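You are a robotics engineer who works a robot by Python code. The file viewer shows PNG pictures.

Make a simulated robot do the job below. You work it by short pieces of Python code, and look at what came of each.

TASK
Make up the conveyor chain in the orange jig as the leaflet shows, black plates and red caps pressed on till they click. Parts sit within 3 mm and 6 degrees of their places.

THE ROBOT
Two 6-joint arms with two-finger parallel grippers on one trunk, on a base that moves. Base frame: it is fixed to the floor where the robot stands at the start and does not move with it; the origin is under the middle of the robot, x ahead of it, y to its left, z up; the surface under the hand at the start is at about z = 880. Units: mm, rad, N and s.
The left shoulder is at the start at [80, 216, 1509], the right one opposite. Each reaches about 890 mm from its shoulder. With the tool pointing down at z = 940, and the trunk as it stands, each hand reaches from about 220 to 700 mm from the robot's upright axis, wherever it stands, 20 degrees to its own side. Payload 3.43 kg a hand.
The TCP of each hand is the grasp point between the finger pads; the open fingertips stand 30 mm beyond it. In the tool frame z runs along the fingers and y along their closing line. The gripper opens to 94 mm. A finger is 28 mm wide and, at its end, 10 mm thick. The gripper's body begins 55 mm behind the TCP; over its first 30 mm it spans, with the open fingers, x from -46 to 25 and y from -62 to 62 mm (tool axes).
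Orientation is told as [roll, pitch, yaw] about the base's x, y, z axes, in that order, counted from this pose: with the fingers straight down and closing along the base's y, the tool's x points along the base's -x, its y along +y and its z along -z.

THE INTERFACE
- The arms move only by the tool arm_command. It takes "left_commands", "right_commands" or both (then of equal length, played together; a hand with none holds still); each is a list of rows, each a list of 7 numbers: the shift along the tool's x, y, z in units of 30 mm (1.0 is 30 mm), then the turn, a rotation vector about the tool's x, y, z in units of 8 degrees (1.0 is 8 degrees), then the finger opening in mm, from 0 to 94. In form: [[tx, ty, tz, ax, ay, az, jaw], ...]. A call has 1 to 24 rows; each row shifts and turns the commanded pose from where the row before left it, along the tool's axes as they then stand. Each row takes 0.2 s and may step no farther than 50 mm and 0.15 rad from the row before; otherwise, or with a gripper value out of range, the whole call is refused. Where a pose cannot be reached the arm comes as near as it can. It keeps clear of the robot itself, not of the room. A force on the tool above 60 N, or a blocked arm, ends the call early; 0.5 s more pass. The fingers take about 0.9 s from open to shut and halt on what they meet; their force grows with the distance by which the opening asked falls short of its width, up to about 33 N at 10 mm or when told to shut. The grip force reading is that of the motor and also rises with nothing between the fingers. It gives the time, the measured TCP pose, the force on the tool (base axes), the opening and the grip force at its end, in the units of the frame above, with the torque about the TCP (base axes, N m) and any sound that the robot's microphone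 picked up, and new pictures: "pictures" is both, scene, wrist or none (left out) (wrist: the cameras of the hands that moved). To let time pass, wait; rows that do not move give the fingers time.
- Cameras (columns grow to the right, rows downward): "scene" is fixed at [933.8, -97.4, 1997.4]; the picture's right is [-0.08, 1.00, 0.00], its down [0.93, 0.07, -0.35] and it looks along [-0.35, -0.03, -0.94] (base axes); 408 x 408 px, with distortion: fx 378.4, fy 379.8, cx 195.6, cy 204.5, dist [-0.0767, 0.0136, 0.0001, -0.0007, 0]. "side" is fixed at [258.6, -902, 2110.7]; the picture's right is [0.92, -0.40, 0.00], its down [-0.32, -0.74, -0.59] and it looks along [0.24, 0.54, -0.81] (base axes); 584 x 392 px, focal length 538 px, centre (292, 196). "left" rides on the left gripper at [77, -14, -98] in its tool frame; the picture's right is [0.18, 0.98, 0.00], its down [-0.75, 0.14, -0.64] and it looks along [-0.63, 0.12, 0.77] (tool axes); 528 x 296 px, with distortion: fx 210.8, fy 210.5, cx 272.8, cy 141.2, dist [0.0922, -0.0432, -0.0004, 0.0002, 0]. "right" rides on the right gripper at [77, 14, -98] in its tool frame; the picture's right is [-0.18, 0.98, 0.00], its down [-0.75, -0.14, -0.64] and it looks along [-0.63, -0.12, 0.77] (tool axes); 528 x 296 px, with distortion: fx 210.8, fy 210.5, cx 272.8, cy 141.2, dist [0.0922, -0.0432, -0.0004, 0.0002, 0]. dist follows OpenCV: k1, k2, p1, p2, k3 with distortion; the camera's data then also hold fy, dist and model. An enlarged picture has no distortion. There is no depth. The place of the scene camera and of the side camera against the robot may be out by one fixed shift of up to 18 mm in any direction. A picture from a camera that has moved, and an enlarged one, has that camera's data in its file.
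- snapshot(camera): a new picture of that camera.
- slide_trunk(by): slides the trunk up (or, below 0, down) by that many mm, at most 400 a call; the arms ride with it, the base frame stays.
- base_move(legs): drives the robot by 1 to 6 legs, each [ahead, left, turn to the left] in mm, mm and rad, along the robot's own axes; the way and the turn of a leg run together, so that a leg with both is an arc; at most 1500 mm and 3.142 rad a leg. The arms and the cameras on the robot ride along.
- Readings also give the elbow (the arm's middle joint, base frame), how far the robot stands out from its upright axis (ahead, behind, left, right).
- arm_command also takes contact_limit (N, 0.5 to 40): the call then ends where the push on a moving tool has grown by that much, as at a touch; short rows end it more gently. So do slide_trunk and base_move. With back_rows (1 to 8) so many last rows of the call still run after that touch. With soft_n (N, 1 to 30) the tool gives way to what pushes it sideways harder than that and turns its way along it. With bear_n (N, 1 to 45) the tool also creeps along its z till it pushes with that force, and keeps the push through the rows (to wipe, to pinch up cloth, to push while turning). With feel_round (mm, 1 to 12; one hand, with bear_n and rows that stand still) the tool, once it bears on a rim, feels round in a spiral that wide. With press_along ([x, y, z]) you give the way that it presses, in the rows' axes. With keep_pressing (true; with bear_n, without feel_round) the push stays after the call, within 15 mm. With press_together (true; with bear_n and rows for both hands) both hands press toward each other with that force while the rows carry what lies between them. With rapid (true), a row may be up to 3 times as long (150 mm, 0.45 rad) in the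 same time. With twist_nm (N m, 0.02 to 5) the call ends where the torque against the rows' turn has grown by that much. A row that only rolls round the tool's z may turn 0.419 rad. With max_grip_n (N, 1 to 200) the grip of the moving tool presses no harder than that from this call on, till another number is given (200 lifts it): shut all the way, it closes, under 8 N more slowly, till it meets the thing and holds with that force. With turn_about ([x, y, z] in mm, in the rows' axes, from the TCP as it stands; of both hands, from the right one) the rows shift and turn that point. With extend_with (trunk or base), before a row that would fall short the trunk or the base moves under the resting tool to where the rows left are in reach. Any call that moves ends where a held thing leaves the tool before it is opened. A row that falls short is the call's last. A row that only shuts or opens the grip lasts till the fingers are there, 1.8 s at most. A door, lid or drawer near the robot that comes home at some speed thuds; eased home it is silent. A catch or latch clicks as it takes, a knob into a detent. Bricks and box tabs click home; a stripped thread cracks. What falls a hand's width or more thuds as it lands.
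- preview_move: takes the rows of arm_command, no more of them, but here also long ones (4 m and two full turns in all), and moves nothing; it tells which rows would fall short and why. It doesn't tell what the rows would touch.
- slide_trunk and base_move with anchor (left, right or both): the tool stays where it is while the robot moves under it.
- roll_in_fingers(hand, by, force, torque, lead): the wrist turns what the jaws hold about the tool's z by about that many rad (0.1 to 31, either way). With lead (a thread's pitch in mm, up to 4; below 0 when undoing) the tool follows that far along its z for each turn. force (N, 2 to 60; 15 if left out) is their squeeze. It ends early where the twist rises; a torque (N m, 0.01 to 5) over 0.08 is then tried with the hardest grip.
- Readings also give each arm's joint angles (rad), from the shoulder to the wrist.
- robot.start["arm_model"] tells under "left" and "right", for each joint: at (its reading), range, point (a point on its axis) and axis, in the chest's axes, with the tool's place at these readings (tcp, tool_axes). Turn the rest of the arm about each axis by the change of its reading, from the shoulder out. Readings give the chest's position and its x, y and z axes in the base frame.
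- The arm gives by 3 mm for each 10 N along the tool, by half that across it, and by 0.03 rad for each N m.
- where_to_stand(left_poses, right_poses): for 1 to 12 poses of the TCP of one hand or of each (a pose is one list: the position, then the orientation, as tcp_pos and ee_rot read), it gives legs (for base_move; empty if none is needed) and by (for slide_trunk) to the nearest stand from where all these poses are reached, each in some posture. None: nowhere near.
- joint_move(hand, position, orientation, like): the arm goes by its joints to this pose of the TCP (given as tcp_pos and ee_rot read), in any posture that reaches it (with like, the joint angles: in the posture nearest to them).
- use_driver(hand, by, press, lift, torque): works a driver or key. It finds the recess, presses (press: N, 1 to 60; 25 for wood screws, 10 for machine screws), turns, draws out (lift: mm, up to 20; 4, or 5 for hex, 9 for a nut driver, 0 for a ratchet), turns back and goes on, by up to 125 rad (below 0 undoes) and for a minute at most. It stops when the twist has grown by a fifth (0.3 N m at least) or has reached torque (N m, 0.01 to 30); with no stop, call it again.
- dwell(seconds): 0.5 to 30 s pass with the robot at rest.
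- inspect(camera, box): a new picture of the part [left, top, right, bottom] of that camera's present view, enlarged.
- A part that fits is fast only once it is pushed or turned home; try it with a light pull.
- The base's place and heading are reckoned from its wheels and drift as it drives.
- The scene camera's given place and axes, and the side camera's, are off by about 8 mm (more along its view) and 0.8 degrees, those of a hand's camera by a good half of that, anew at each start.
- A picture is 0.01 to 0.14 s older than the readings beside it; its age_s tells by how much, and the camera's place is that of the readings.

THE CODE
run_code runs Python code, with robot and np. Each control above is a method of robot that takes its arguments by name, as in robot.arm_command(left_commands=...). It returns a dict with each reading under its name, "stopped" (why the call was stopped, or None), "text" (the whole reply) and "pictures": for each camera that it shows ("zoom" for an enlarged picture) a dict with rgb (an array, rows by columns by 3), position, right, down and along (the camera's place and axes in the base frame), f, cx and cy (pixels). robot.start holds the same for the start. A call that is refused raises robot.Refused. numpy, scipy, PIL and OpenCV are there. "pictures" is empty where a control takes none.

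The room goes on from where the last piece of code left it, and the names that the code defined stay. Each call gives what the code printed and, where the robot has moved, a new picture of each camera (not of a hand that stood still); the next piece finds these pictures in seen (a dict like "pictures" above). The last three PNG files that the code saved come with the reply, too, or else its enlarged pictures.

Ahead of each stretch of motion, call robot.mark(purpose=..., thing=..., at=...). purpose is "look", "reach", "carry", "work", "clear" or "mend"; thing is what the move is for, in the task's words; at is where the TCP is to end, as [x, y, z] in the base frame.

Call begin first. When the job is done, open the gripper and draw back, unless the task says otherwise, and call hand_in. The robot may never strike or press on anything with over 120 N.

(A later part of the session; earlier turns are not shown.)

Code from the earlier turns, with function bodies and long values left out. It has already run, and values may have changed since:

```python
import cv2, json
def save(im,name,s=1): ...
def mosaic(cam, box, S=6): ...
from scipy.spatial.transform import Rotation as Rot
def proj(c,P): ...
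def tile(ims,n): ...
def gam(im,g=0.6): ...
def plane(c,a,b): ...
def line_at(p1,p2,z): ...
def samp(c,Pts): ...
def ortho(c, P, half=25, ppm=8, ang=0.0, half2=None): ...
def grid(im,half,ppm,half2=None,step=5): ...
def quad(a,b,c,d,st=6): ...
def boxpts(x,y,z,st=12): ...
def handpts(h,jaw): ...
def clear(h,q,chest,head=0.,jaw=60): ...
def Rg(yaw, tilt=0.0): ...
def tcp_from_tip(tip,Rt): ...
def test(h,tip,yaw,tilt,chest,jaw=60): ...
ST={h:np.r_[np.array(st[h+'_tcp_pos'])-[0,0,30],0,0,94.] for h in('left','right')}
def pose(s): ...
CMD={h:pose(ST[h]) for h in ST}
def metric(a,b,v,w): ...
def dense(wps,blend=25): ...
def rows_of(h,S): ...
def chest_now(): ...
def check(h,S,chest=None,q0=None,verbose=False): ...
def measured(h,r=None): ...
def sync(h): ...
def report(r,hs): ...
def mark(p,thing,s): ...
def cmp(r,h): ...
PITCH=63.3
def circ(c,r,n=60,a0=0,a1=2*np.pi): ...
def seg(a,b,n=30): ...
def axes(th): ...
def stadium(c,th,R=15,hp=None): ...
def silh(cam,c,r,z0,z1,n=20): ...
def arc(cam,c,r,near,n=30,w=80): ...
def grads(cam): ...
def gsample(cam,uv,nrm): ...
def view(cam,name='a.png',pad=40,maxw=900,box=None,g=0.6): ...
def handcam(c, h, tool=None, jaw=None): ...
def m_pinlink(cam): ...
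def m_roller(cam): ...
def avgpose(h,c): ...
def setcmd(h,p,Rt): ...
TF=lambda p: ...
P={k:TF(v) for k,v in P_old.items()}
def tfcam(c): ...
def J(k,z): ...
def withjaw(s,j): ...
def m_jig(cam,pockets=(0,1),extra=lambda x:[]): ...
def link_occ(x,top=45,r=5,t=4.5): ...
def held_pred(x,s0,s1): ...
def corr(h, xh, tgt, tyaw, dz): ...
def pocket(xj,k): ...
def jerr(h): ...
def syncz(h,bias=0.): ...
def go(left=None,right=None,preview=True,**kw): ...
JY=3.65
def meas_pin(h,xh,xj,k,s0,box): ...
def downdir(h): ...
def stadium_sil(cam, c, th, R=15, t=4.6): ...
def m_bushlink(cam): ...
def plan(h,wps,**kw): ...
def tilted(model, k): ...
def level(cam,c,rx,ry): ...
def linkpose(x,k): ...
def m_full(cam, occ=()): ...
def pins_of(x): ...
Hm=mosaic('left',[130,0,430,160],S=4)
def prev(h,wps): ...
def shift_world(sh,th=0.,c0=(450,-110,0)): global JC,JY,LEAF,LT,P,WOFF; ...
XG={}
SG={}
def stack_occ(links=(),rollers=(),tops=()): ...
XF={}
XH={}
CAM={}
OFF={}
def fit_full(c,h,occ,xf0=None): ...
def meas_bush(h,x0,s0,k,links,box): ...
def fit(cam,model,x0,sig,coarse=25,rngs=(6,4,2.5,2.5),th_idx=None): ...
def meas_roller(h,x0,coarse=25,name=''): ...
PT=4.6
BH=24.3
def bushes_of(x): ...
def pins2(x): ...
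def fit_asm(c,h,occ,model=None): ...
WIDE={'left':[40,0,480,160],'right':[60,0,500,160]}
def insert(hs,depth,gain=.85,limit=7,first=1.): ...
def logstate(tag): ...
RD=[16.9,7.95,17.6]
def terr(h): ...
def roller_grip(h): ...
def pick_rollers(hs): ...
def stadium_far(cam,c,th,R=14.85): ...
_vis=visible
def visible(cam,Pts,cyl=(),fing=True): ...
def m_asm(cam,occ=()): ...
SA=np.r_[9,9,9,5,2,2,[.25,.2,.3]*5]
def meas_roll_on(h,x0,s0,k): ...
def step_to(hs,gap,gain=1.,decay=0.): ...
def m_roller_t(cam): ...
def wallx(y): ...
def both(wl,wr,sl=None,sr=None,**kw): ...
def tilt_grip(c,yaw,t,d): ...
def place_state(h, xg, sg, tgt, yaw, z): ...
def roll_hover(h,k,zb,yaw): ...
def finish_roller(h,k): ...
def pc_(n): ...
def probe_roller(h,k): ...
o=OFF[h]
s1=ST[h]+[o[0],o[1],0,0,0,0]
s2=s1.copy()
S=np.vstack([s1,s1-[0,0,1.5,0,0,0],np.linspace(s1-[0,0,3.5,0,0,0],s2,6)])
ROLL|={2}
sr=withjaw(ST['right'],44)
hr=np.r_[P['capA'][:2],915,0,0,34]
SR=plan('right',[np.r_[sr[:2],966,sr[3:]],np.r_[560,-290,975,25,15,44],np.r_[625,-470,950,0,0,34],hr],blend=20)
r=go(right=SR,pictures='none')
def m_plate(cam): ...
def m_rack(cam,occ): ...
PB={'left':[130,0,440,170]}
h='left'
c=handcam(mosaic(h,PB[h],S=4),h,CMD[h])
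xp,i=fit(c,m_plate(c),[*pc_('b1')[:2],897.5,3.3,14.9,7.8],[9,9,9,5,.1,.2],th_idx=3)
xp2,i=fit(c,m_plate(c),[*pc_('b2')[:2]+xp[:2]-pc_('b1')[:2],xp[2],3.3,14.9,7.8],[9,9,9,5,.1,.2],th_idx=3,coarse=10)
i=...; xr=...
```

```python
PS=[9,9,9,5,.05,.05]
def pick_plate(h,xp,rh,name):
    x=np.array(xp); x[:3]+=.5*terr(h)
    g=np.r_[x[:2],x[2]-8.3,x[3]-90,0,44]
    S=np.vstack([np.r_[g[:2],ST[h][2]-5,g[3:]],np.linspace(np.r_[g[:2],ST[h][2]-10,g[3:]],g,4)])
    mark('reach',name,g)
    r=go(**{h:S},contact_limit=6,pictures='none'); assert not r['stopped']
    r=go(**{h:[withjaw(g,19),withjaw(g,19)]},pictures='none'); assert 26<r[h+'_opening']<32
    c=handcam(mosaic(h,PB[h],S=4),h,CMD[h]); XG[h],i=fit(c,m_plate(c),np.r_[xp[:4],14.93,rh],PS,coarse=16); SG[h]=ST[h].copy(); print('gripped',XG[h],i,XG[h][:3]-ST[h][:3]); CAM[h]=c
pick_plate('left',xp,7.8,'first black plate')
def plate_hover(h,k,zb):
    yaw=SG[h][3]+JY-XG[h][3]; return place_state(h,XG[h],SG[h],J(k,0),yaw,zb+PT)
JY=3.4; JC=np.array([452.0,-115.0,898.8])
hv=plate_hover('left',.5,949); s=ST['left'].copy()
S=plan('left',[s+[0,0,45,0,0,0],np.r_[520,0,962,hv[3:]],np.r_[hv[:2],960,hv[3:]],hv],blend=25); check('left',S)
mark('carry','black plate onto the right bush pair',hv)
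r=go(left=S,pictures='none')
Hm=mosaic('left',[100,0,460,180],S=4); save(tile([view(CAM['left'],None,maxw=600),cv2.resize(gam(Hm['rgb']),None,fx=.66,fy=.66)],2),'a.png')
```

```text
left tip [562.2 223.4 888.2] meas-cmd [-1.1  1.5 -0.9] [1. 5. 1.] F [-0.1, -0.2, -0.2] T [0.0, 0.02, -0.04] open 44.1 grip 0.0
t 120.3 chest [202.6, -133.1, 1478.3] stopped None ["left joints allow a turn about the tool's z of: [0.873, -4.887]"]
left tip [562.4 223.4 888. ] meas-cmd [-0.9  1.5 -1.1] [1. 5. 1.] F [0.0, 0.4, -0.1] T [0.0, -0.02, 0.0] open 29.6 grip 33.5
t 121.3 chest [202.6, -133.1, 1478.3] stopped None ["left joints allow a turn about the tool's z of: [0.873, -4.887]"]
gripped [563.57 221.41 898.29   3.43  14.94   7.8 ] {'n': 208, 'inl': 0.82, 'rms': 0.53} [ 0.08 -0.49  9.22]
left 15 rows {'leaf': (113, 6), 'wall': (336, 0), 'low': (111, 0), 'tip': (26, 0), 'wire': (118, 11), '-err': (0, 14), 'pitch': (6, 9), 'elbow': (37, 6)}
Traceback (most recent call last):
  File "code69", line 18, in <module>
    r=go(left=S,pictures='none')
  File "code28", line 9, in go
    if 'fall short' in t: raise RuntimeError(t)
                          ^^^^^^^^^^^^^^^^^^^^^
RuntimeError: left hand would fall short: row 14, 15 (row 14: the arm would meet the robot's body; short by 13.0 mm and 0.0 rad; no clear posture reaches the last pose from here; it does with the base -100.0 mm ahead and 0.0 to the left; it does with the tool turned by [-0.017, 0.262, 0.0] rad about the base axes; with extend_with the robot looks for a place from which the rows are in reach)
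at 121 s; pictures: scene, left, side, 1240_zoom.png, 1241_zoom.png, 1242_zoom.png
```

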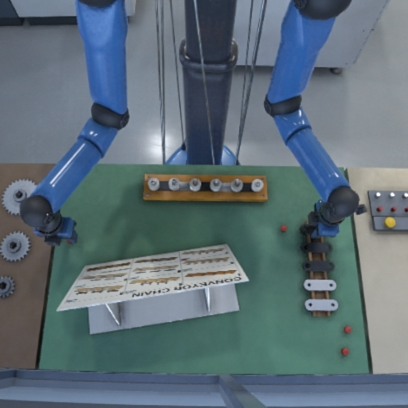

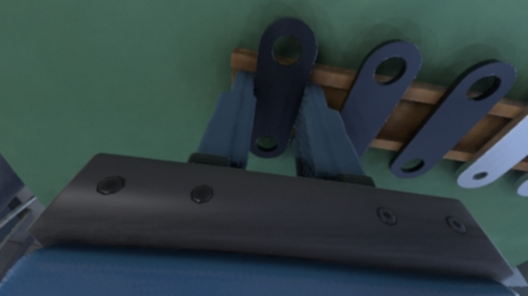

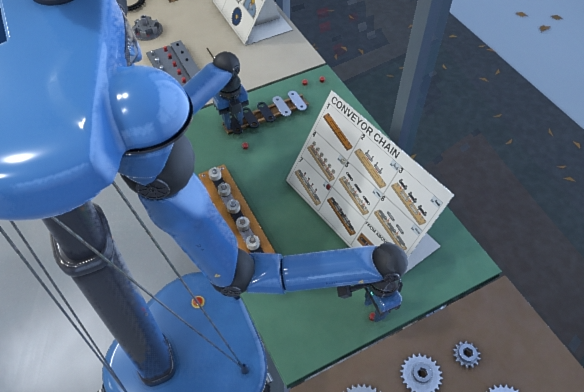

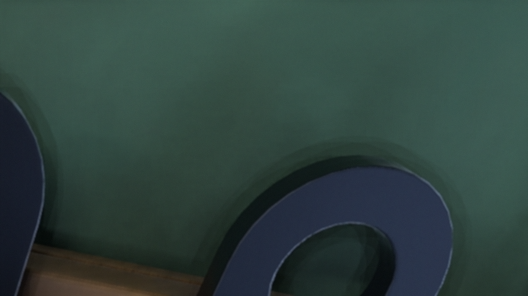

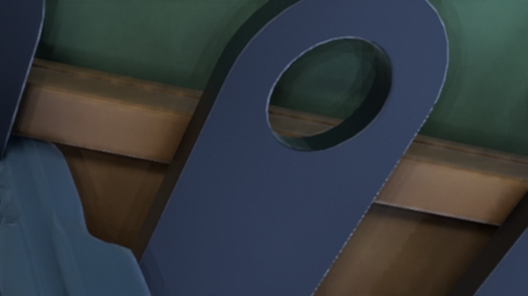

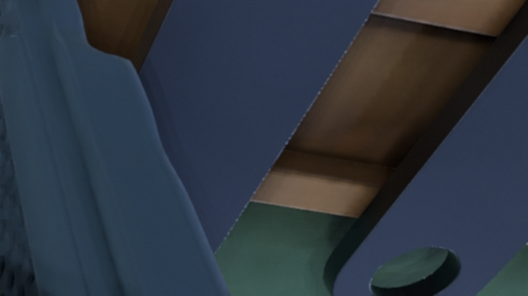

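```python
s=ST['left']
for k,t in((4.5,0),(3.5,0),(2.5,0),(1.5,0),(.5,8),(.5,12),(.5,16)):
    w=np.r_[J(k,950),-86.6,t,19]
    print(k,t,prev('left',[s+[0,0,45,0,0,0],np.r_[520,0,962,w[3:]],w+[0,0,10,0,0,0],w+[-5,-5,0,0,0,0],w+[-5,-5,-35,0,0,0]]))
view(CAM['left'],maxw=500)
```

```text
4.5 0 every row is in reach
3.5 0 every row is in reach
2.5 0 every row is in reach
1.5 0 every row is in reach
0.5 8 every row is in reach
0.5 12 every row is in reach
0.5 16 every row is in reach
at 121 s; pictures: scene, side, a.png
```

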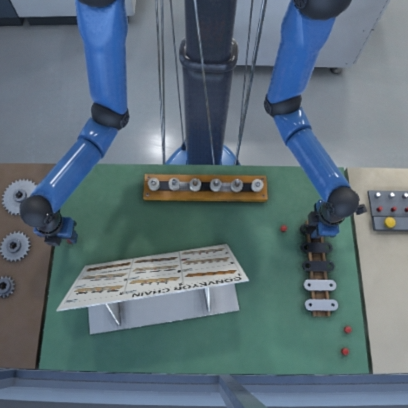

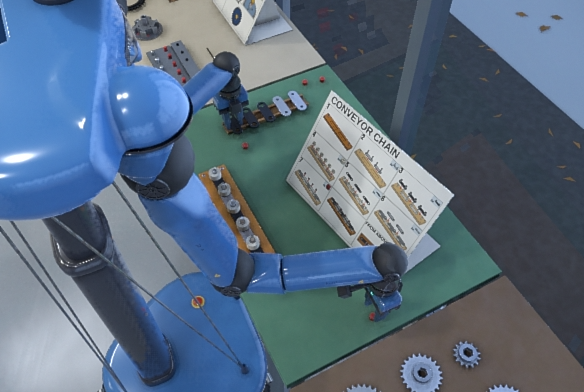

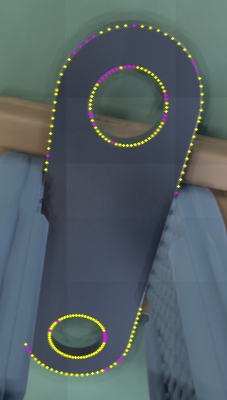

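```python
hv=plate_hover('left',2.5,949); s=ST['left'].copy()
S=plan('left',[s+[0,0,45,0,0,0],np.r_[510,20,960,hv[3:]],np.r_[hv[:2],958,hv[3:]],hv],blend=25); check('left',S)
mark('carry','black plate onto the middle bush pair',hv)
r=go(left=S,pictures='none')
Hm=mosaic('left',[130,0,420,170],S=5); save(gam(Hm['rgb']),'a.png',.7)
```

```text
left 12 rows {'leaf': (125, 6), 'wall': (336, 0), 'low': (111, 0), 'tip': (26, 0), 'wire': (88, 11), '-err': (0, 11), 'pitch': (9, 9), 'elbow': (34, 7)}
left tip [ 449.1 -114.3  942.8] meas-cmd [-2.7  0.2 -1.6] [1. 3. 1.] F [0.5, -0.5, 0.1] T [0.03, 0.01, -0.01] open 29.6 grip 32.8
t 124.2 chest [202.5, -132.8, 1478.3] stopped None ["left joints allow a turn about the tool's z of: [2.269, -3.665]"]
at 124 s; pictures: scene, left, side, a.png
```

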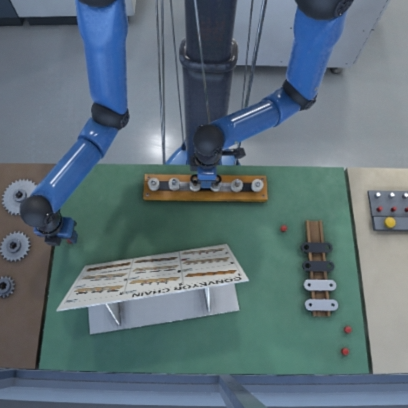

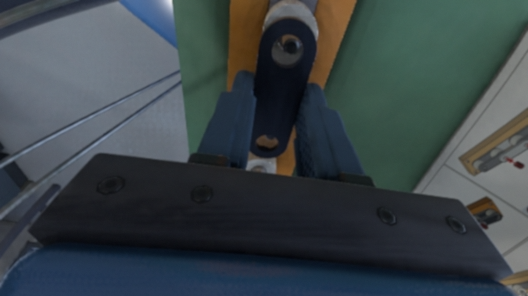

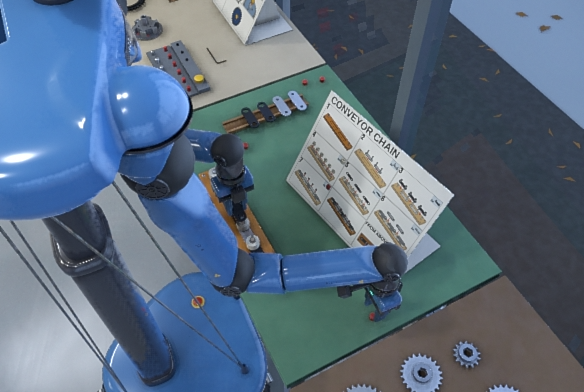

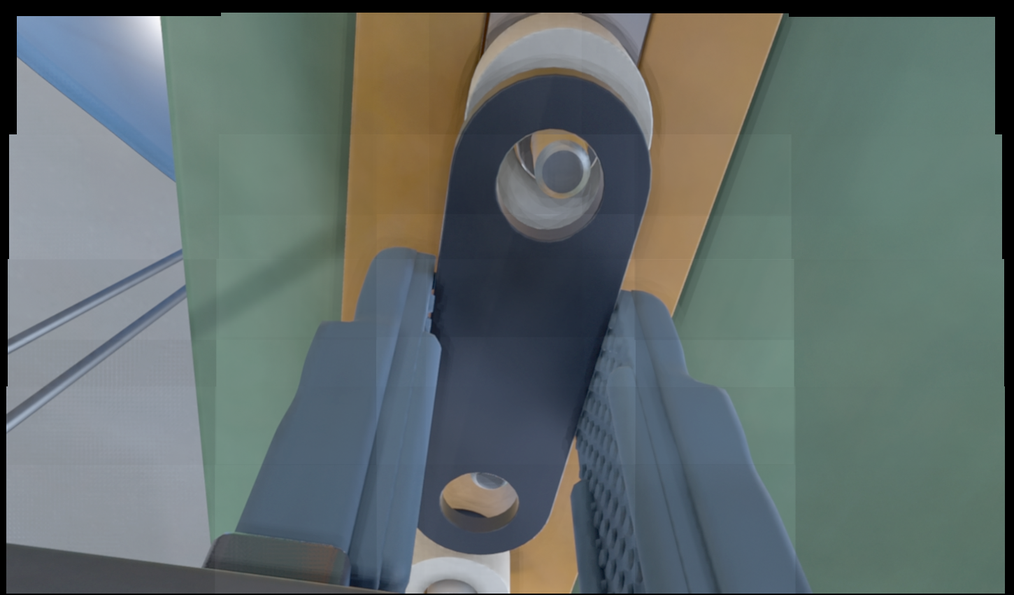

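```python
def visible(cam,Pts,cyl=(),fing=True):
    ok=_vis(cam,Pts,cyl,fing)
    for (x,rh) in cam.get('plates',[]):
        u,v=axes(x[3]); d=Pts-cam['position']
        for z in(x[2],x[2]-PT):
            t=(z-cam['position'][2])/d[:,2]; Q=cam['position']+d*t[:,None]-np.array(x[:3]); a=Q@u; b=Q@v
            ins=np.hypot(a-np.clip(a,-PITCH/2,PITCH/2),b)<15.6; hole=np.hypot(np.abs(a)-PITCH/2,b)<rh-.45
            ok&=~(ins&~hole&(Pts[:,2]<z-.05))
    return ok
BLACK={}; GREY={}
def m_stack(cam,occ=()):
    base=m_asm(cam,occ)
    def m(x):
        y=np.array(x); y[4:6]=0; cv,cyl=base(y); c=np.array(x[:3]); u,v=axes(x[3])
        for p in pins2(x): cv=cv+[circ(p+[0,0,44],3.2,40)]
        bs,lk=bushes_of(x)
        for k,p in enumerate(bs):
            cv=cv+[circ(p+[x[21+2*k],x[22+2*k],17.6],16.9,50),circ(p+[0,0,BH],6.9,40)]
        cyl=[(a,b,16.2 if abs(r-18.2)<.01 else r,z0,z1-1 if abs(r-18.2)<.01 else z1) for a,b,r,z0,z1 in cyl]
        return cv,cyl
    return tilted(m,4)
SST=np.r_[SA,[.2]*12]
def fit_stack(c,h,x0=None,coarse=25):
    x0=np.r_[JC-terr(h),JY,np.zeros(29)] if x0 is None else x0
    return fit(c,m_stack(c),x0,SST,rngs=(8,6,4,3,2.5),coarse=coarse)
def meas_plate(h,k,rh,target,x0=None):
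    c=handcam(mosaic(h,[170,0,380,170],S=5),h,CMD[h]); y,d=held_pred(XG[h],SG[h],ST[h]); y[3]+=d
    xh,i=fit(c,m_plate(c),y,PS,coarse=6); print('held',xh,i,'vs grip',xh[:4]-y[:4])
    c['plates']=[(xh,rh)]+[(np.r_[J(j,JC[2]-terr(h)[2]+z),JY],r_) for j,z,r_ in ONSTACK]
    xf,i=fit_stack(c,h,x0); print('  stack',xf[:21],i)
    Rm=Rot.from_rotvec([xf[4]/1000,xf[5]/1000,0]).as_matrix()
    if target=='bush': T_=bushes_of(xf)[0][[int(k-.5),int(k+.5)]]+[0,0,BH]
    else: T_=pins2(xf)[[int(k-1.5),int(k-.5)]]+[0,0,44]
    T_=(T_-xf[:3])@Rm.T+xf[:3]; d=T_[1]-T_[0]
    off=np.r_[T_.mean(0)-xh[:3]+[0,0,PT],np.degrees(np.arctan2(-d[0],d[1]))-xh[3]]; print('  target top - plate bottom',off,'track',terr(h))
    XF[h]=xf; XH[h]=xh; CAM[h]=c; return off
ONSTACK=[]
OFF['left']=meas_plate('left',2.5,7.8,'bush')
view(CAM['left'],maxw=1000)
```

```text
held [ 451.76 -114.87  953.68    3.3    14.84    7.94] {'n': 207, 'inl': 0.93, 'rms': 0.48} vs grip [-0.24  0.13  0.08 -0.1 ]
  stack [ 454.38 -114.68  901.03    3.27   -0.18   -0.63   -0.1    -0.01    0.01   -0.24    0.18   -0.23   -0.      0.      0.      0.38   -0.14    0.17   -0.03
   -0.08   -0.1 ] {'n': 195, 'inl': 0.85, 'rms': 0.4}
  target top - plate bottom [  2.8   -0.04 -19.15  -0.26] track [-2.72  0.21 -1.58]
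at 124 s; pictures: a.png
```

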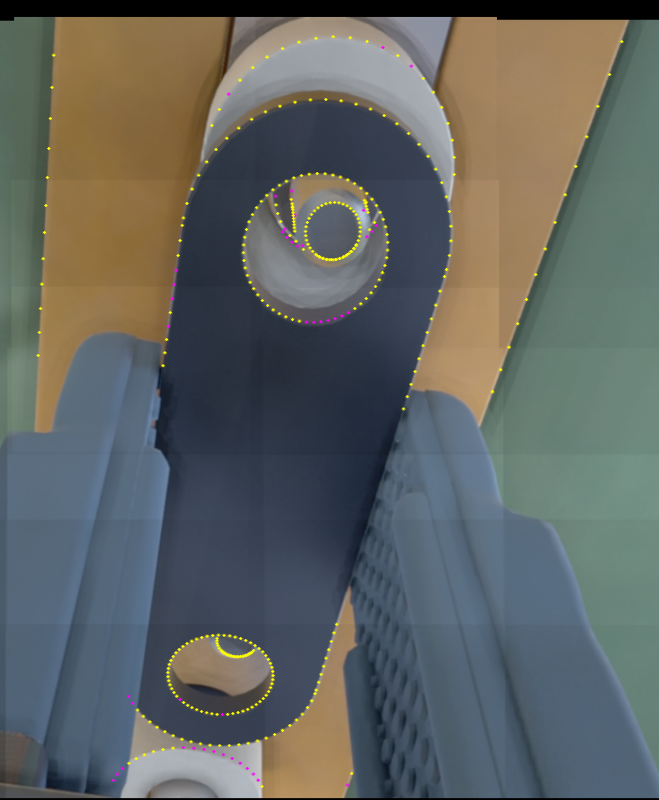

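```python
S0=step_to(['left'],2.5,decay=.4)
OFF['left']=meas_plate('left',2.5,7.8,'bush')
view(CAM['left'],maxw=900)
```

```text
left tip [ 452.  -114.5  925.6] meas-cmd [-1.5 -0.1 -2.1] [ 2.  4. -3.] F [0.4, 0.4, 0.1] T [-0.02, 0.01, -0.01] open 29.6 grip 33.3
t 125.1 chest [202.6, -133.2, 1478.3] stopped None ["left joints allow a turn about the tool's z of: [2.269, -3.665]"]
held [ 453.44 -114.77  937.13    3.02   14.82    7.93] {'n': 207, 'inl': 0.85, 'rms': 0.47} vs grip [-0.27  0.19  0.17 -0.12]
  stack [ 453.54 -115.56  900.58    3.61    0.24   -0.93   -0.      0.      0.      0.16    0.12    0.08    0.      0.     -0.     -0.09   -0.17    0.21   -0.07
   -0.1    -0.12] {'n': 266, 'inl': 0.75, 'rms': 0.52}
  target top - plate bottom [ 0.17 -0.63 -3.04  0.67] track [-1.54 -0.13 -2.14]
at 125 s; pictures: scene, left, side, a.png
```

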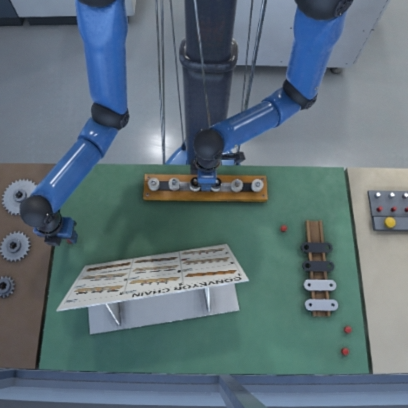

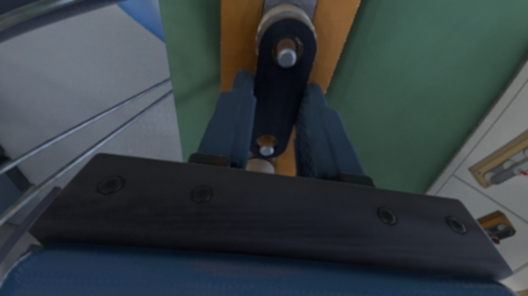

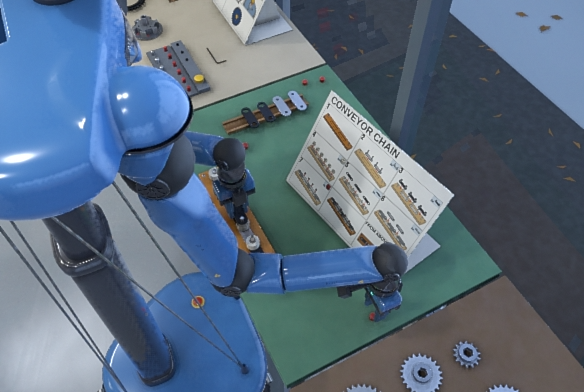

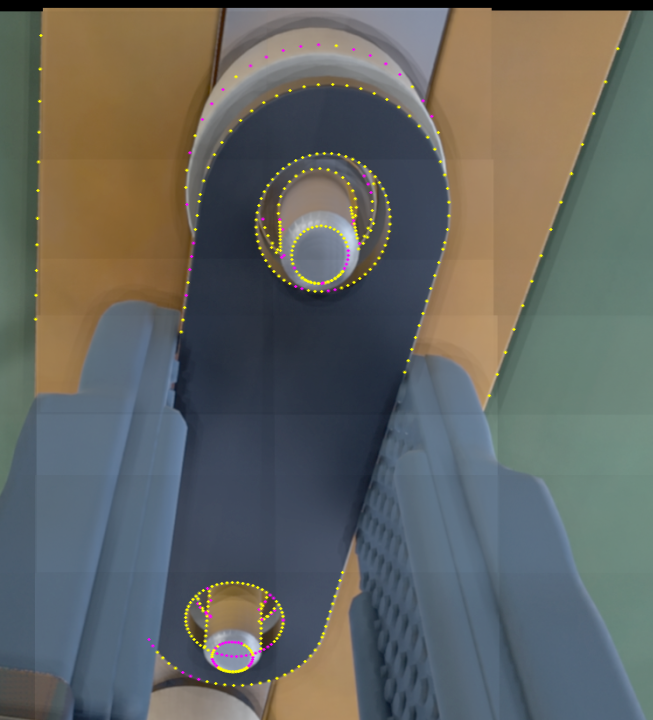

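```python
OFF['left'][1]=-0.75; OFF['left'][3]=0.6
r=insert(['left'],PT+1.0,gain=.9,limit=6,first=.8)
OFF['left']=meas_plate('left',2.5,7.8,'bush')
view(CAM['left'],maxw=800)
```

```text
left tip [ 453.1 -114.2  919.9] meas-cmd [-0.7  0.8  0.8] [ 2.  1. -2.] F [-1.0, -1.0, 2.1] T [0.0, -0.03, 0.02] open 29.6 grip 32.7
t 126.4 chest [202.4, -133.5, 1478.3] stopped None ["left joints allow a turn about the tool's z of: [2.269, -3.665]"]
below target top: {'left': np.float64(5.6)}
held [ 453.6  -115.51  928.34    3.54   14.84    7.9 ] {'n': 207, 'inl': 0.74, 'rms': 0.5} vs grip [-0.27  0.12  0.03 -0.15]
  stack [ 453.14 -115.95  899.07    3.7     0.02    0.1     0.     -0.     -0.      0.14    0.31   -0.09    0.      0.      0.      0.05   -0.12    0.15   -0.18
    0.      0.  ] {'n': 324, 'inl': 0.8, 'rms': 0.45}
  target top - plate bottom [-0.16 -0.28  4.23  0.07] track [-0.69  0.84  0.81]
at 126 s; pictures: scene, left, side, a.png
```

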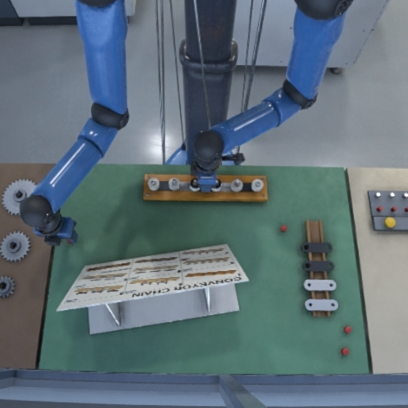

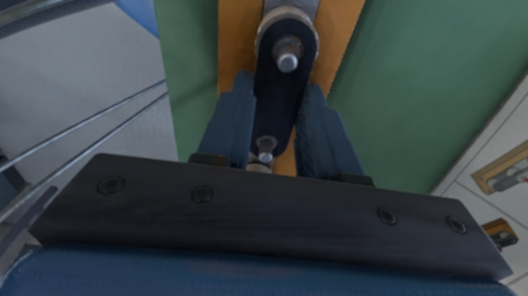

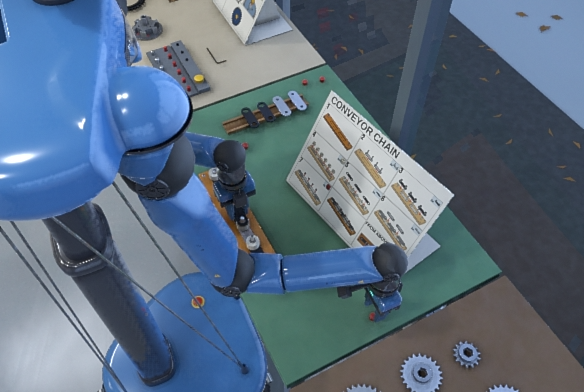

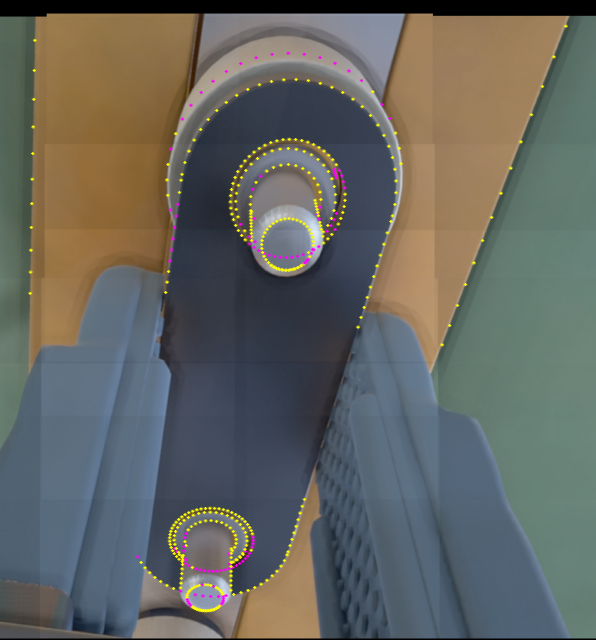

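```python
s=ST['left'].copy()
mark('work','press the black plate on till it clicks',s-[0,0,1,0,0,0])
r=go(left=[s]*6,bear_n=20,pictures='none')
print(r['text'][-600:])
syncz('left')
OFF['left']=meas_plate('left',2.5,7.8,'bush')
view(CAM['left'],maxw=500)
```

```text
left tip [ 451.4 -113.2  917. ] meas-cmd [-2.4  1.8 -2.1] [ 2.  0. -2.] F [-0.1, 3.9, 20.9] T [0.04, 0.09, 0.01] open 29.6 grip 33.6
t 127.8 chest [199.9, -133.9, 1477.9] stopped None ["left joints allow a turn about the tool's z of: [2.269, -3.665]", 'heard: snap']
1, 0.0]
right_wrist_force: [0.4, 0.2, 0.6]
right_mean force: [-0.21, -0.08, -0.11]
right_torque: [0.0, -0.01, 0.02]
right_opening: 33.8
right_gripper_force: 0.0
right_joint angles: [0.394, 0.122, 0.0, 1.646, -0.002, -1.768, -0.396]
right_elbow: [358.4, -383.2, 1121.5]
left joints allow a turn about the tool's z of: [2.269, -3.665]
trunk travel left (down, up): [-810.0, 30.0]
robot x, y, heading: [200.5, -131.4, -0.006]
stands out: [498.0, 387.0, 380.0, 419.0]
chest position: [199.9, -133.9, 1477.9]
chest axes: [[1.0, -0.0007, 0.0008], [0.0007, 1.0, -0.0001], [-0.0008, 0.0001, 1.0]]
heard: snap
held [ 453.64 -115.5   926.2     3.57   14.84    7.89] {'n': 207, 'inl': 0.78, 'rms': 0.46} vs grip [-0.24  0.13 -0.01 -0.11]
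  stack [ 453.3  -115.93  897.85    3.7     0.59    1.58   -0.     -0.     -0.      0.45    0.31   -0.13    0.      0.     -0.      0.23   -0.07    0.09   -0.68
    0.17    0.21] {'n': 310, 'inl': 0.73, 'rms': 0.49}
  target top - plate bottom [-0.01  0.03  5.15 -0.01] track [-2.39  1.84 -0.  ]
at 128 s; pictures: scene, side, a.png
```

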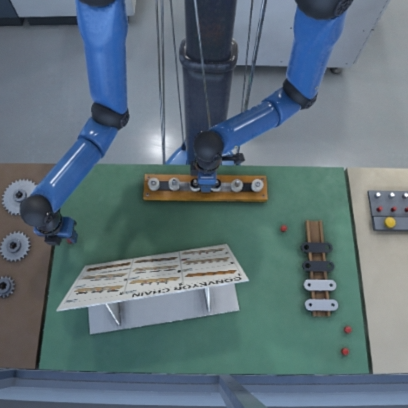

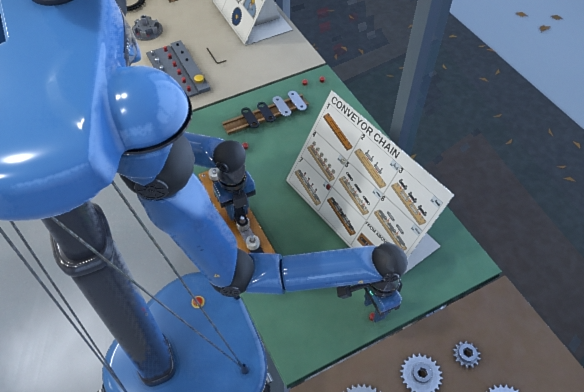

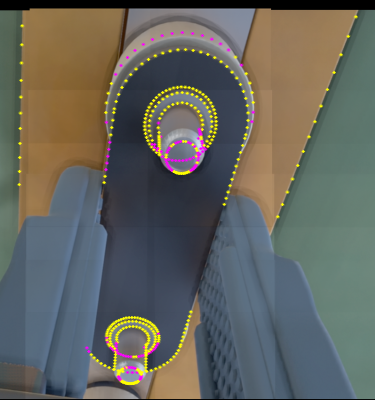

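```python
s=ST['left'].copy(); s1=s+[0,0,5,0,0,0]
mark('work','light pull on the black plate',s1)
r=go(left=[(s+s1)/2,s1,s1,s1],pictures='none'); print(r.get('left_mean force'))
syncz('left')
Hm=mosaic('left',[210,0,340,170],S=5); Sd=mosaic('scene',[170,165,240,205],S=6)
save(tile([gam(Hm['rgb'])[::2,::2],cv2.resize(gam(Sd['rgb']),None,fx=1.5,fy=1.5)],2),'a.png')
```

```text
left tip [ 451.4 -113.2  917. ] meas-cmd [-2.4  1.8 -5. ] [ 2.  1. -2.] F [-1.0, 0.4, 6.3] T [0.0, 0.03, 0.04] open 29.6 grip 32.7
t 128.7 chest [203.0, -133.4, 1477.4] stopped None ["left joints allow a turn about the tool's z of: [2.269, -3.665]"]
[-0.59, 0.95, 6.4]
at 129 s; pictures: scene, side, a.png
```

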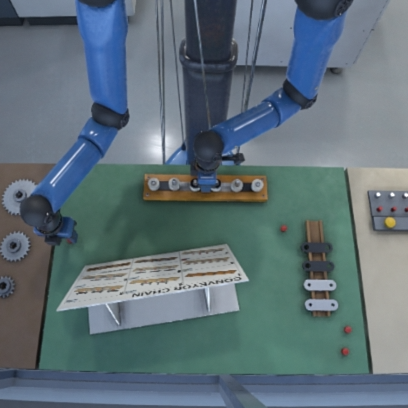

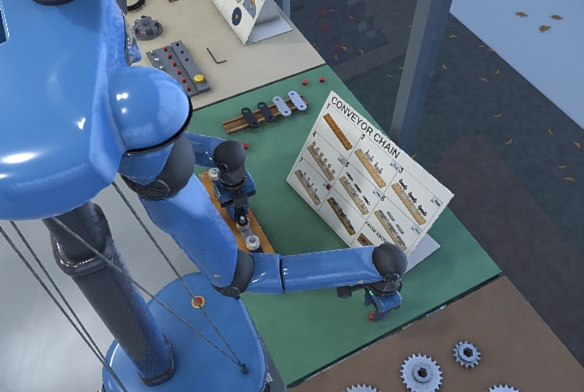

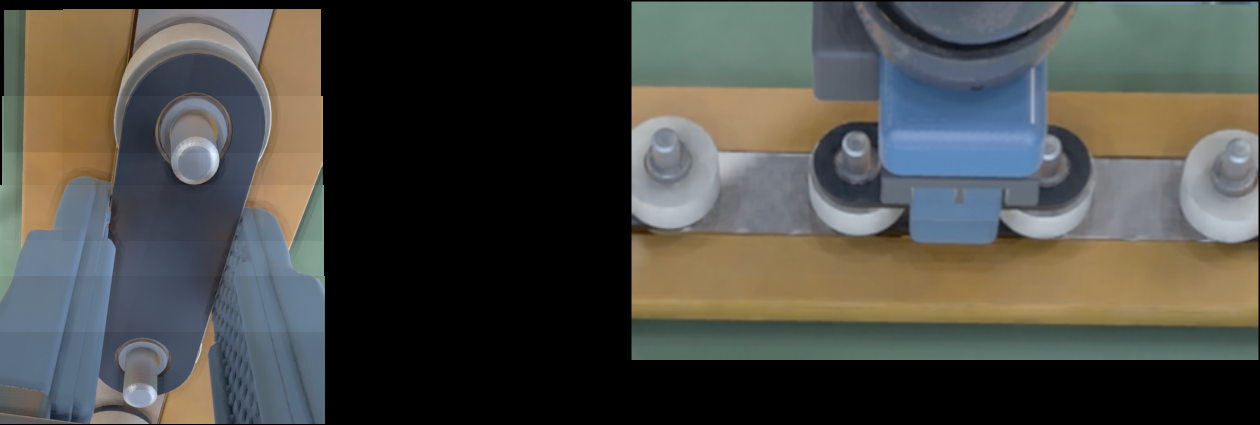

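```python
s=ST['left'].copy(); s1=s+[0,0,5.5,0,0,0]
r=go(left=[(s+s1)/2,s1,s1,s1],pictures='none'); print(r.get('left_mean force'))
syncz('left')
Hm2=mosaic('left',[210,0,340,170],S=5)
save(tile([gam(Hm['rgb']),gam(Hm2['rgb'])],2),'a.png',.7)
```

```text
left tip [ 452.6 -114.2  921.1] meas-cmd [-1.2  0.8 -1.4] [ 2.  1. -2.] F [1.0, 0.0, -2.2] T [-0.01, 0.02, -0.02] open 29.6 grip 33.4
t 129.6 chest [203.3, -133.5, 1477.5] stopped None ["left joints allow a turn about the tool's z of: [2.269, -3.665]"]
[-0.02, -0.55, -2.51]
at 130 s; pictures: scene, side, a.png
```

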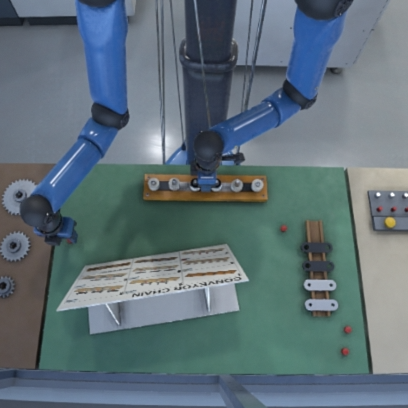

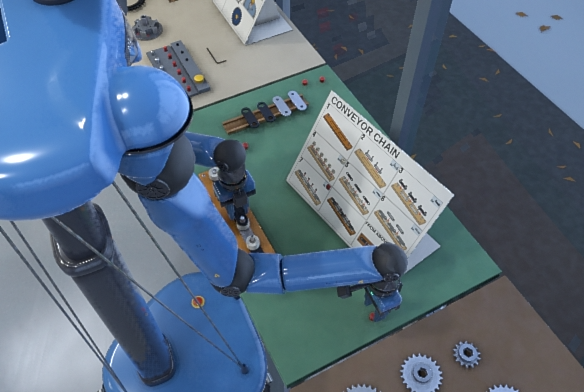

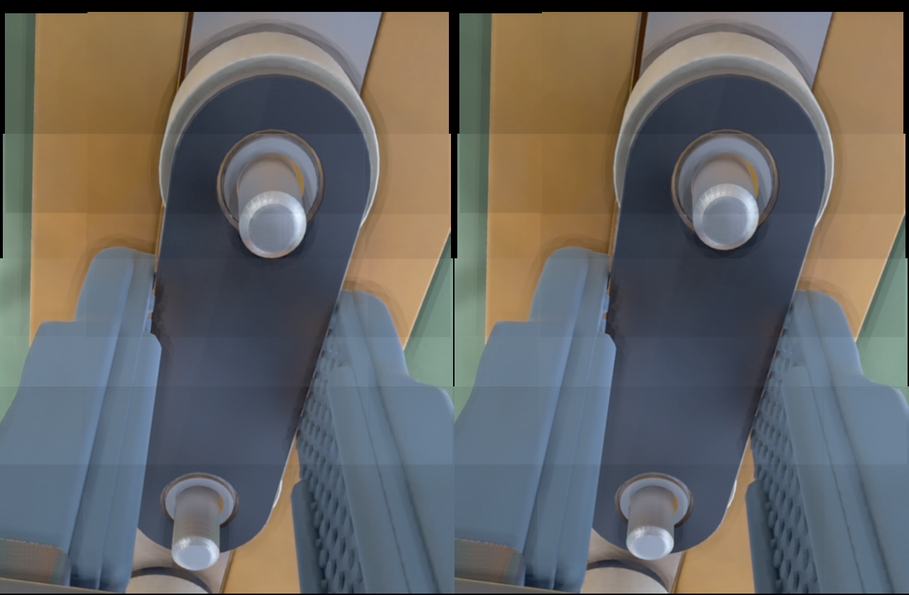

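```python
def release_plate(h,down):
    s=ST[h]-[0,0,down,0,0,0]; mark('clear','set down and let go of the plate',s)
    return go(**{h:[(ST[h]+s)/2,s,withjaw(s,42)]},pictures='none')
def to_plate(name,label,tilt=0.):
    h='left'; s=ST[h].copy(); hl=np.r_[pc_(name)[:2]+[1,0.5],915,-86.7,tilt,44]
    via=[np.r_[s[0]+45,s[1]+.35*(hl[1]-s[1]),955,-86.7,(s[4]+tilt)/2,42]]
    S=plan(h,[np.r_[s[:2],954,s[3:]]]+via+[np.r_[hl[0]-8,hl[1]-12,942,hl[3:]],hl],blend=16); check(h,S)
    mark('reach',label,hl); go(left=S,pictures='none')
    c=handcam(mosaic(h,PB[h],S=4),h,CMD[h]); rh=7.85 if name[0]=='b' else 4.9
    xp,i=fit(c,m_plate(c),[*(pc_(name)[:2]+[1,.5]-terr(h)[:2]),897.6-terr(h)[2],3.3,14.9,rh],PS,th_idx=3); print(name,xp,i,terr(h)); CAM[h]=c; assert i['inl']>.65
    return xp
release_plate('left',3.5); ONSTACK.append((2.5,PT+BH,7.85))
xp=to_plate('b2','second black plate')
pick_plate('left',xp,7.85,'second black plate')
hv=plate_hover('left',4.5,949); s=ST['left'].copy()
S=plan('left',[s+[0,0,45,0,0,0],np.r_[hv[0]+25,hv[1]+25,958,hv[3:]],hv],blend=25); check('left',S)
mark('carry','black plate onto the left bush pair',hv)
r=go(left=S,pictures='none')
OFF['left']=meas_plate('left',4.5,7.85,'bush')
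view(CAM['left'],maxw=800)
```

```text
left tip [ 452.6 -111.5  918. ] meas-cmd [-1.1  3.5  0.4] [ 2.  3. -2.] F [0.3, -0.9, -0.4] T [0.02, 0.0, 0.0] open 42.4 grip 0.1
t 130.7 chest [203.5, -133.9, 1478.2] stopped None ["left joints allow a turn about the tool's z of: [2.269, -3.665]"]
left 12 rows {'leaf': (117, 4), 'wall': (281, 11), 'low': (121, 11), 'tip': (36, 11), 'wire': (87, 0), '-err': (0, 11), 'pitch': (10, 1), 'elbow': (34, 3)}
left tip [616.9 226.4 915.8] meas-cmd [-1.3  2.4  0.8] [-3.  3.  2.] F [-0.1, -0.1, -0.3] T [-0.02, 0.01, 0.0] open 43.6 grip 0.1
t 133.5 chest [203.2, -134.3, 1478.2] stopped None ["left joints allow a turn about the tool's z of: [1.047, -4.887]"]
b2 [618.97 223.29 895.34   3.11  14.95   7.82] {'n': 260, 'inl': 0.84, 'rms': 0.5} [-1.29  2.4   0.8 ]
left tip [618.7 225.6 888. ] meas-cmd [0.4 1.1 0.6] [-1.  1.  5.] F [0.1, 0.5, -0.2] T [0.01, 0.01, 0.01] open 43.6 grip 0.1
t 135.0 chest [203.4, -134.2, 1478.2] stopped None ["left joints allow a turn about the tool's z of: [1.047, -4.887]"]
left tip [618.1 226.2 887.9] meas-cmd [-0.1  1.7  0.5] [-0.  2. -5.] F [-0.6, 0.0, 0.2] T [-0.01, 0.01, -0.02] open 29.3 grip 32.8
t 135.9 chest [203.3, -134.2, 1478.2] stopped None ["left joints allow a turn about the tool's z of: [1.047, -4.887]"]
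gripped [618.15 223.98 896.51   3.15  14.91   7.87] {'n': 207, 'inl': 0.72, 'rms': 0.59} [-0.17 -0.51  9.08]
left 10 rows {'leaf': (151, 5), 'wall': (281, 0), 'low': (109, 0), 'tip': (24, 0), 'wire': (129, 9), '-err': (0, 9), 'pitch': (12, 4), 'elbow': (26, 8)}
left tip [440.7  11.5 942.5] meas-cmd [-4.  -0.6 -2. ] [ 6. -1.  1.] F [0.6, 0.0, -1.4] T [-0.02, 0.01, -0.02] open 29.3 grip 33.1
t 138.4 chest [203.4, -134.2, 1478.2] stopped None ["left joints allow a turn about the tool's z of: [1.92, -4.014]"]
held [444.5   11.54 953.69   3.56  14.84   7.95] {'n': 207, 'inl': 0.93, 'rms': 0.43} vs grip [0.01 0.17 0.09 0.16]
  stack [ 455.38 -114.69  899.73    3.63   -0.12    0.87   -0.     -0.     -0.     -0.05   -0.03    0.04   -0.22   -0.      0.01   -0.      0.     -0.      0.27
    0.22   -0.27] {'n': 145, 'inl': 0.7, 'rms': 0.52}
  target top - plate bottom [  2.9   -0.1  -20.46   0.08] track [-3.96 -0.59 -2.02]
at 138 s; pictures: scene, left, side, a.png
```

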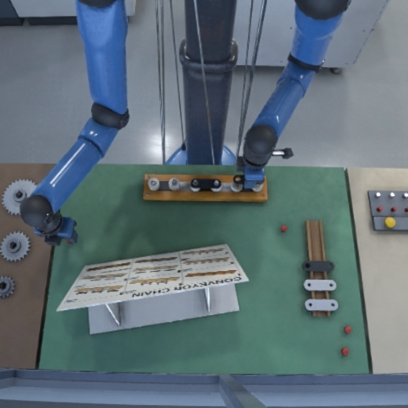

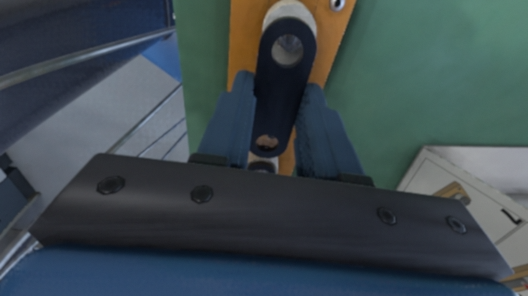

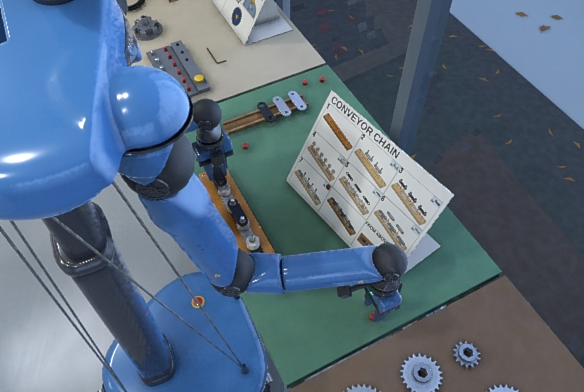

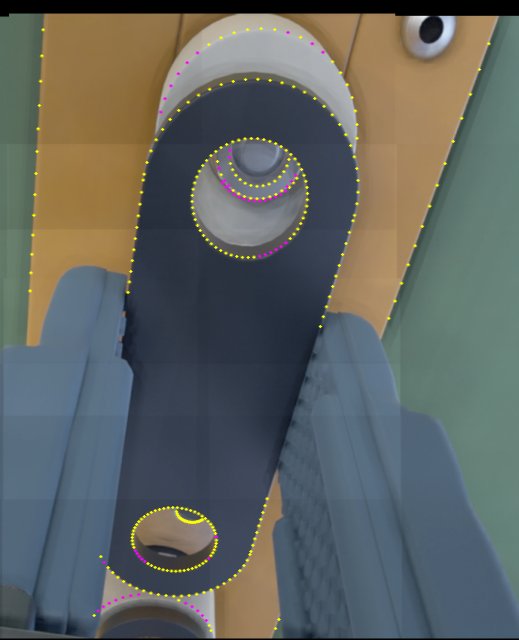

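```python
def seat_plate(h,k,rh,target,depth):
    S0=step_to([h],2.5,decay=.35); OFF[h]=meas_plate(h,k,rh,target)
    if np.abs(OFF[h][:2]).max()>1.2:
        S0=step_to([h],1.6,gain=.9); OFF[h]=meas_plate(h,k,rh,target)
    assert np.abs(OFF[h][:2]).max()<1.2 and abs(OFF[h][3])<1.2
    r=insert([h],depth,gain=.9,limit=7,first=.8); OFF[h]=meas_plate(h,k,rh,target); return r
r=seat_plate('left',4.5,7.85,'bush',PT+1)
view(CAM['left'],maxw=700)
```

```text
left tip [444.4  11.9 925.7] meas-cmd [-1.8  0.1 -0.9] [ 6. -1. -0.] F [-0.1, 0.6, -1.6] T [0.0, 0.02, 0.02] open 29.3 grip 33.5
t 139.2 chest [203.2, -134.2, 1478.2] stopped None ["left joints allow a turn about the tool's z of: [1.745, -4.014]"]
held [445.99  11.27 935.8    3.64  14.82   7.96] {'n': 207, 'inl': 0.84, 'rms': 0.46} vs grip [-0.02  0.21  0.16  0.17]
  stack [ 454.69 -114.79  899.21    4.08   -0.67    0.73   -0.     -0.     -0.     -0.     -0.      0.     -0.07    0.16    0.25    0.     -0.     -0.      0.07
    0.05   -0.06] {'n': 219, 'inl': 0.61, 'rms': 0.59}
  target top - plate bottom [-0.11  0.17 -3.17  0.68] track [-1.78  0.12 -0.86]
left tip [442.8  14.1 918.4] meas-cmd [-3.3  2.4  0.6] [-1. -0. -4.] F [0.4, -0.8, 2.6] T [-0.12, 0.04, -0.03] open 29.3 grip 32.8
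t 140.7 chest [202.1, -133.9, 1478.2] stopped None ["left joints allow a turn about the tool's z of: [1.92, -4.014]", 'heard: snap']
below target top: {'left': np.float64(5.6)}
held [445.9   11.36 926.88   4.23  14.85   7.93] {'n': 207, 'inl': 0.79, 'rms': 0.45} vs grip [-0.01  0.13  0.01  0.14]
  stack [ 455.08 -115.47  898.03    4.1    -0.77    0.42    0.      0.     -0.     -0.      0.      0.      0.14    0.17    0.01   -0.      0.      0.     -0.14
   -0.01    0.01] {'n': 256, 'inl': 0.59, 'rms': 0.58}
  target top - plate bottom [ 0.31 -0.38  4.56 -0.12] track [-3.27  2.36  0.61]
at 141 s; pictures: scene, left, side, a.png
```

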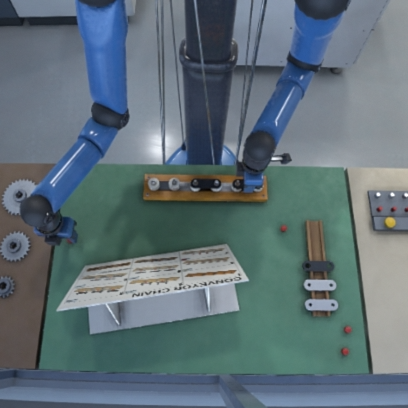

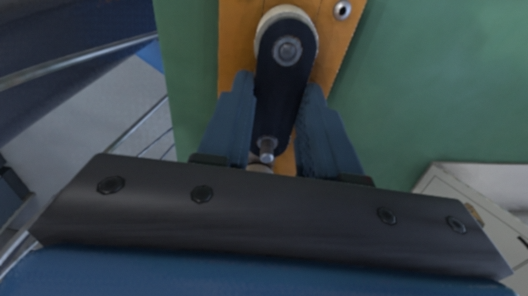

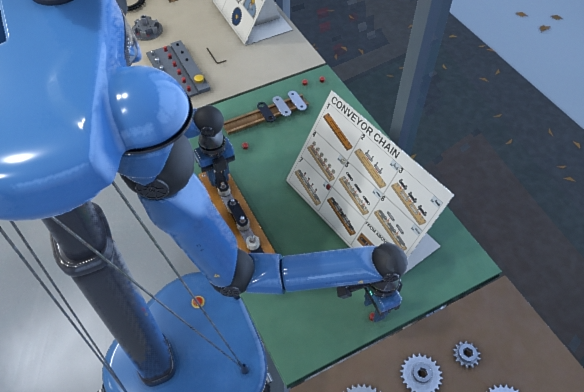

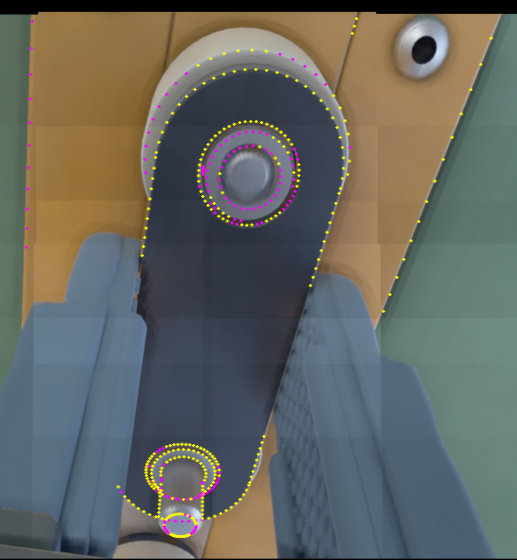

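```python
def press_pull(h,label,n=14,lift=3.,pull=True):
    s=ST[h].copy(); mark('work','press the %s on till it clicks'%label,s-[0,0,1,0,0,0])
    r=go(**{h:[s]*4},bear_n=n,press_along=downdir(h),pictures='none'); F=r[h+'_wrist_force'][2]; z0=(measured(h)[0]+30*measured(h)[1][:,2])[2]
    ST[h][2]=z0-0.3*F; CMD[h]=pose(ST[h])
    if not pull: return r
    s=ST[h].copy(); s1=s.copy(); s1[2]=z0+1.3+lift; mark('work','light pull on the '+label,s1)
    r2=go(**{h:[(s+s1)/2,s1,s1,s1]},pictures='none'); print('pull force',r2.get(h+'_mean force'),'rose',(measured(h)[0]+30*measured(h)[1][:,2])[2]-z0); return r
A_=mosaic('left',[210,0,340,170],S=4)
r=press_pull('left','black plate')
B_=mosaic('left',[210,0,340,170],S=4)
save(tile([gam(A_['rgb']),gam(B_['rgb'])],2),'a.png',.7)
```

```text
left tip [442.9  14.1 918.4] meas-cmd [-3.2  2.4  0.6] [ 1.  0. -3.] F [-1.2, -0.7, 10.1] T [-0.15, 0.12, -0.01] open 29.3 grip 33.4
t 141.8 chest [201.1, -134.2, 1478.6] stopped None ["left joints allow a turn about the tool's z of: [1.92, -4.014]"]
left tip [444.1  13.3 920.9] meas-cmd [-2.   1.6 -1.8] [ 1.  0. -3.] F [-0.6, -0.2, -2.7] T [-0.03, 0.04, 0.02] open 29.3 grip 32.8
t 142.7 chest [203.1, -133.8, 1477.2] stopped None ["left joints allow a turn about the tool's z of: [1.92, -4.014]"]
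pull force [-0.19, -0.26, -2.41] rose 2.5
at 143 s; pictures: scene, side, a.png
```

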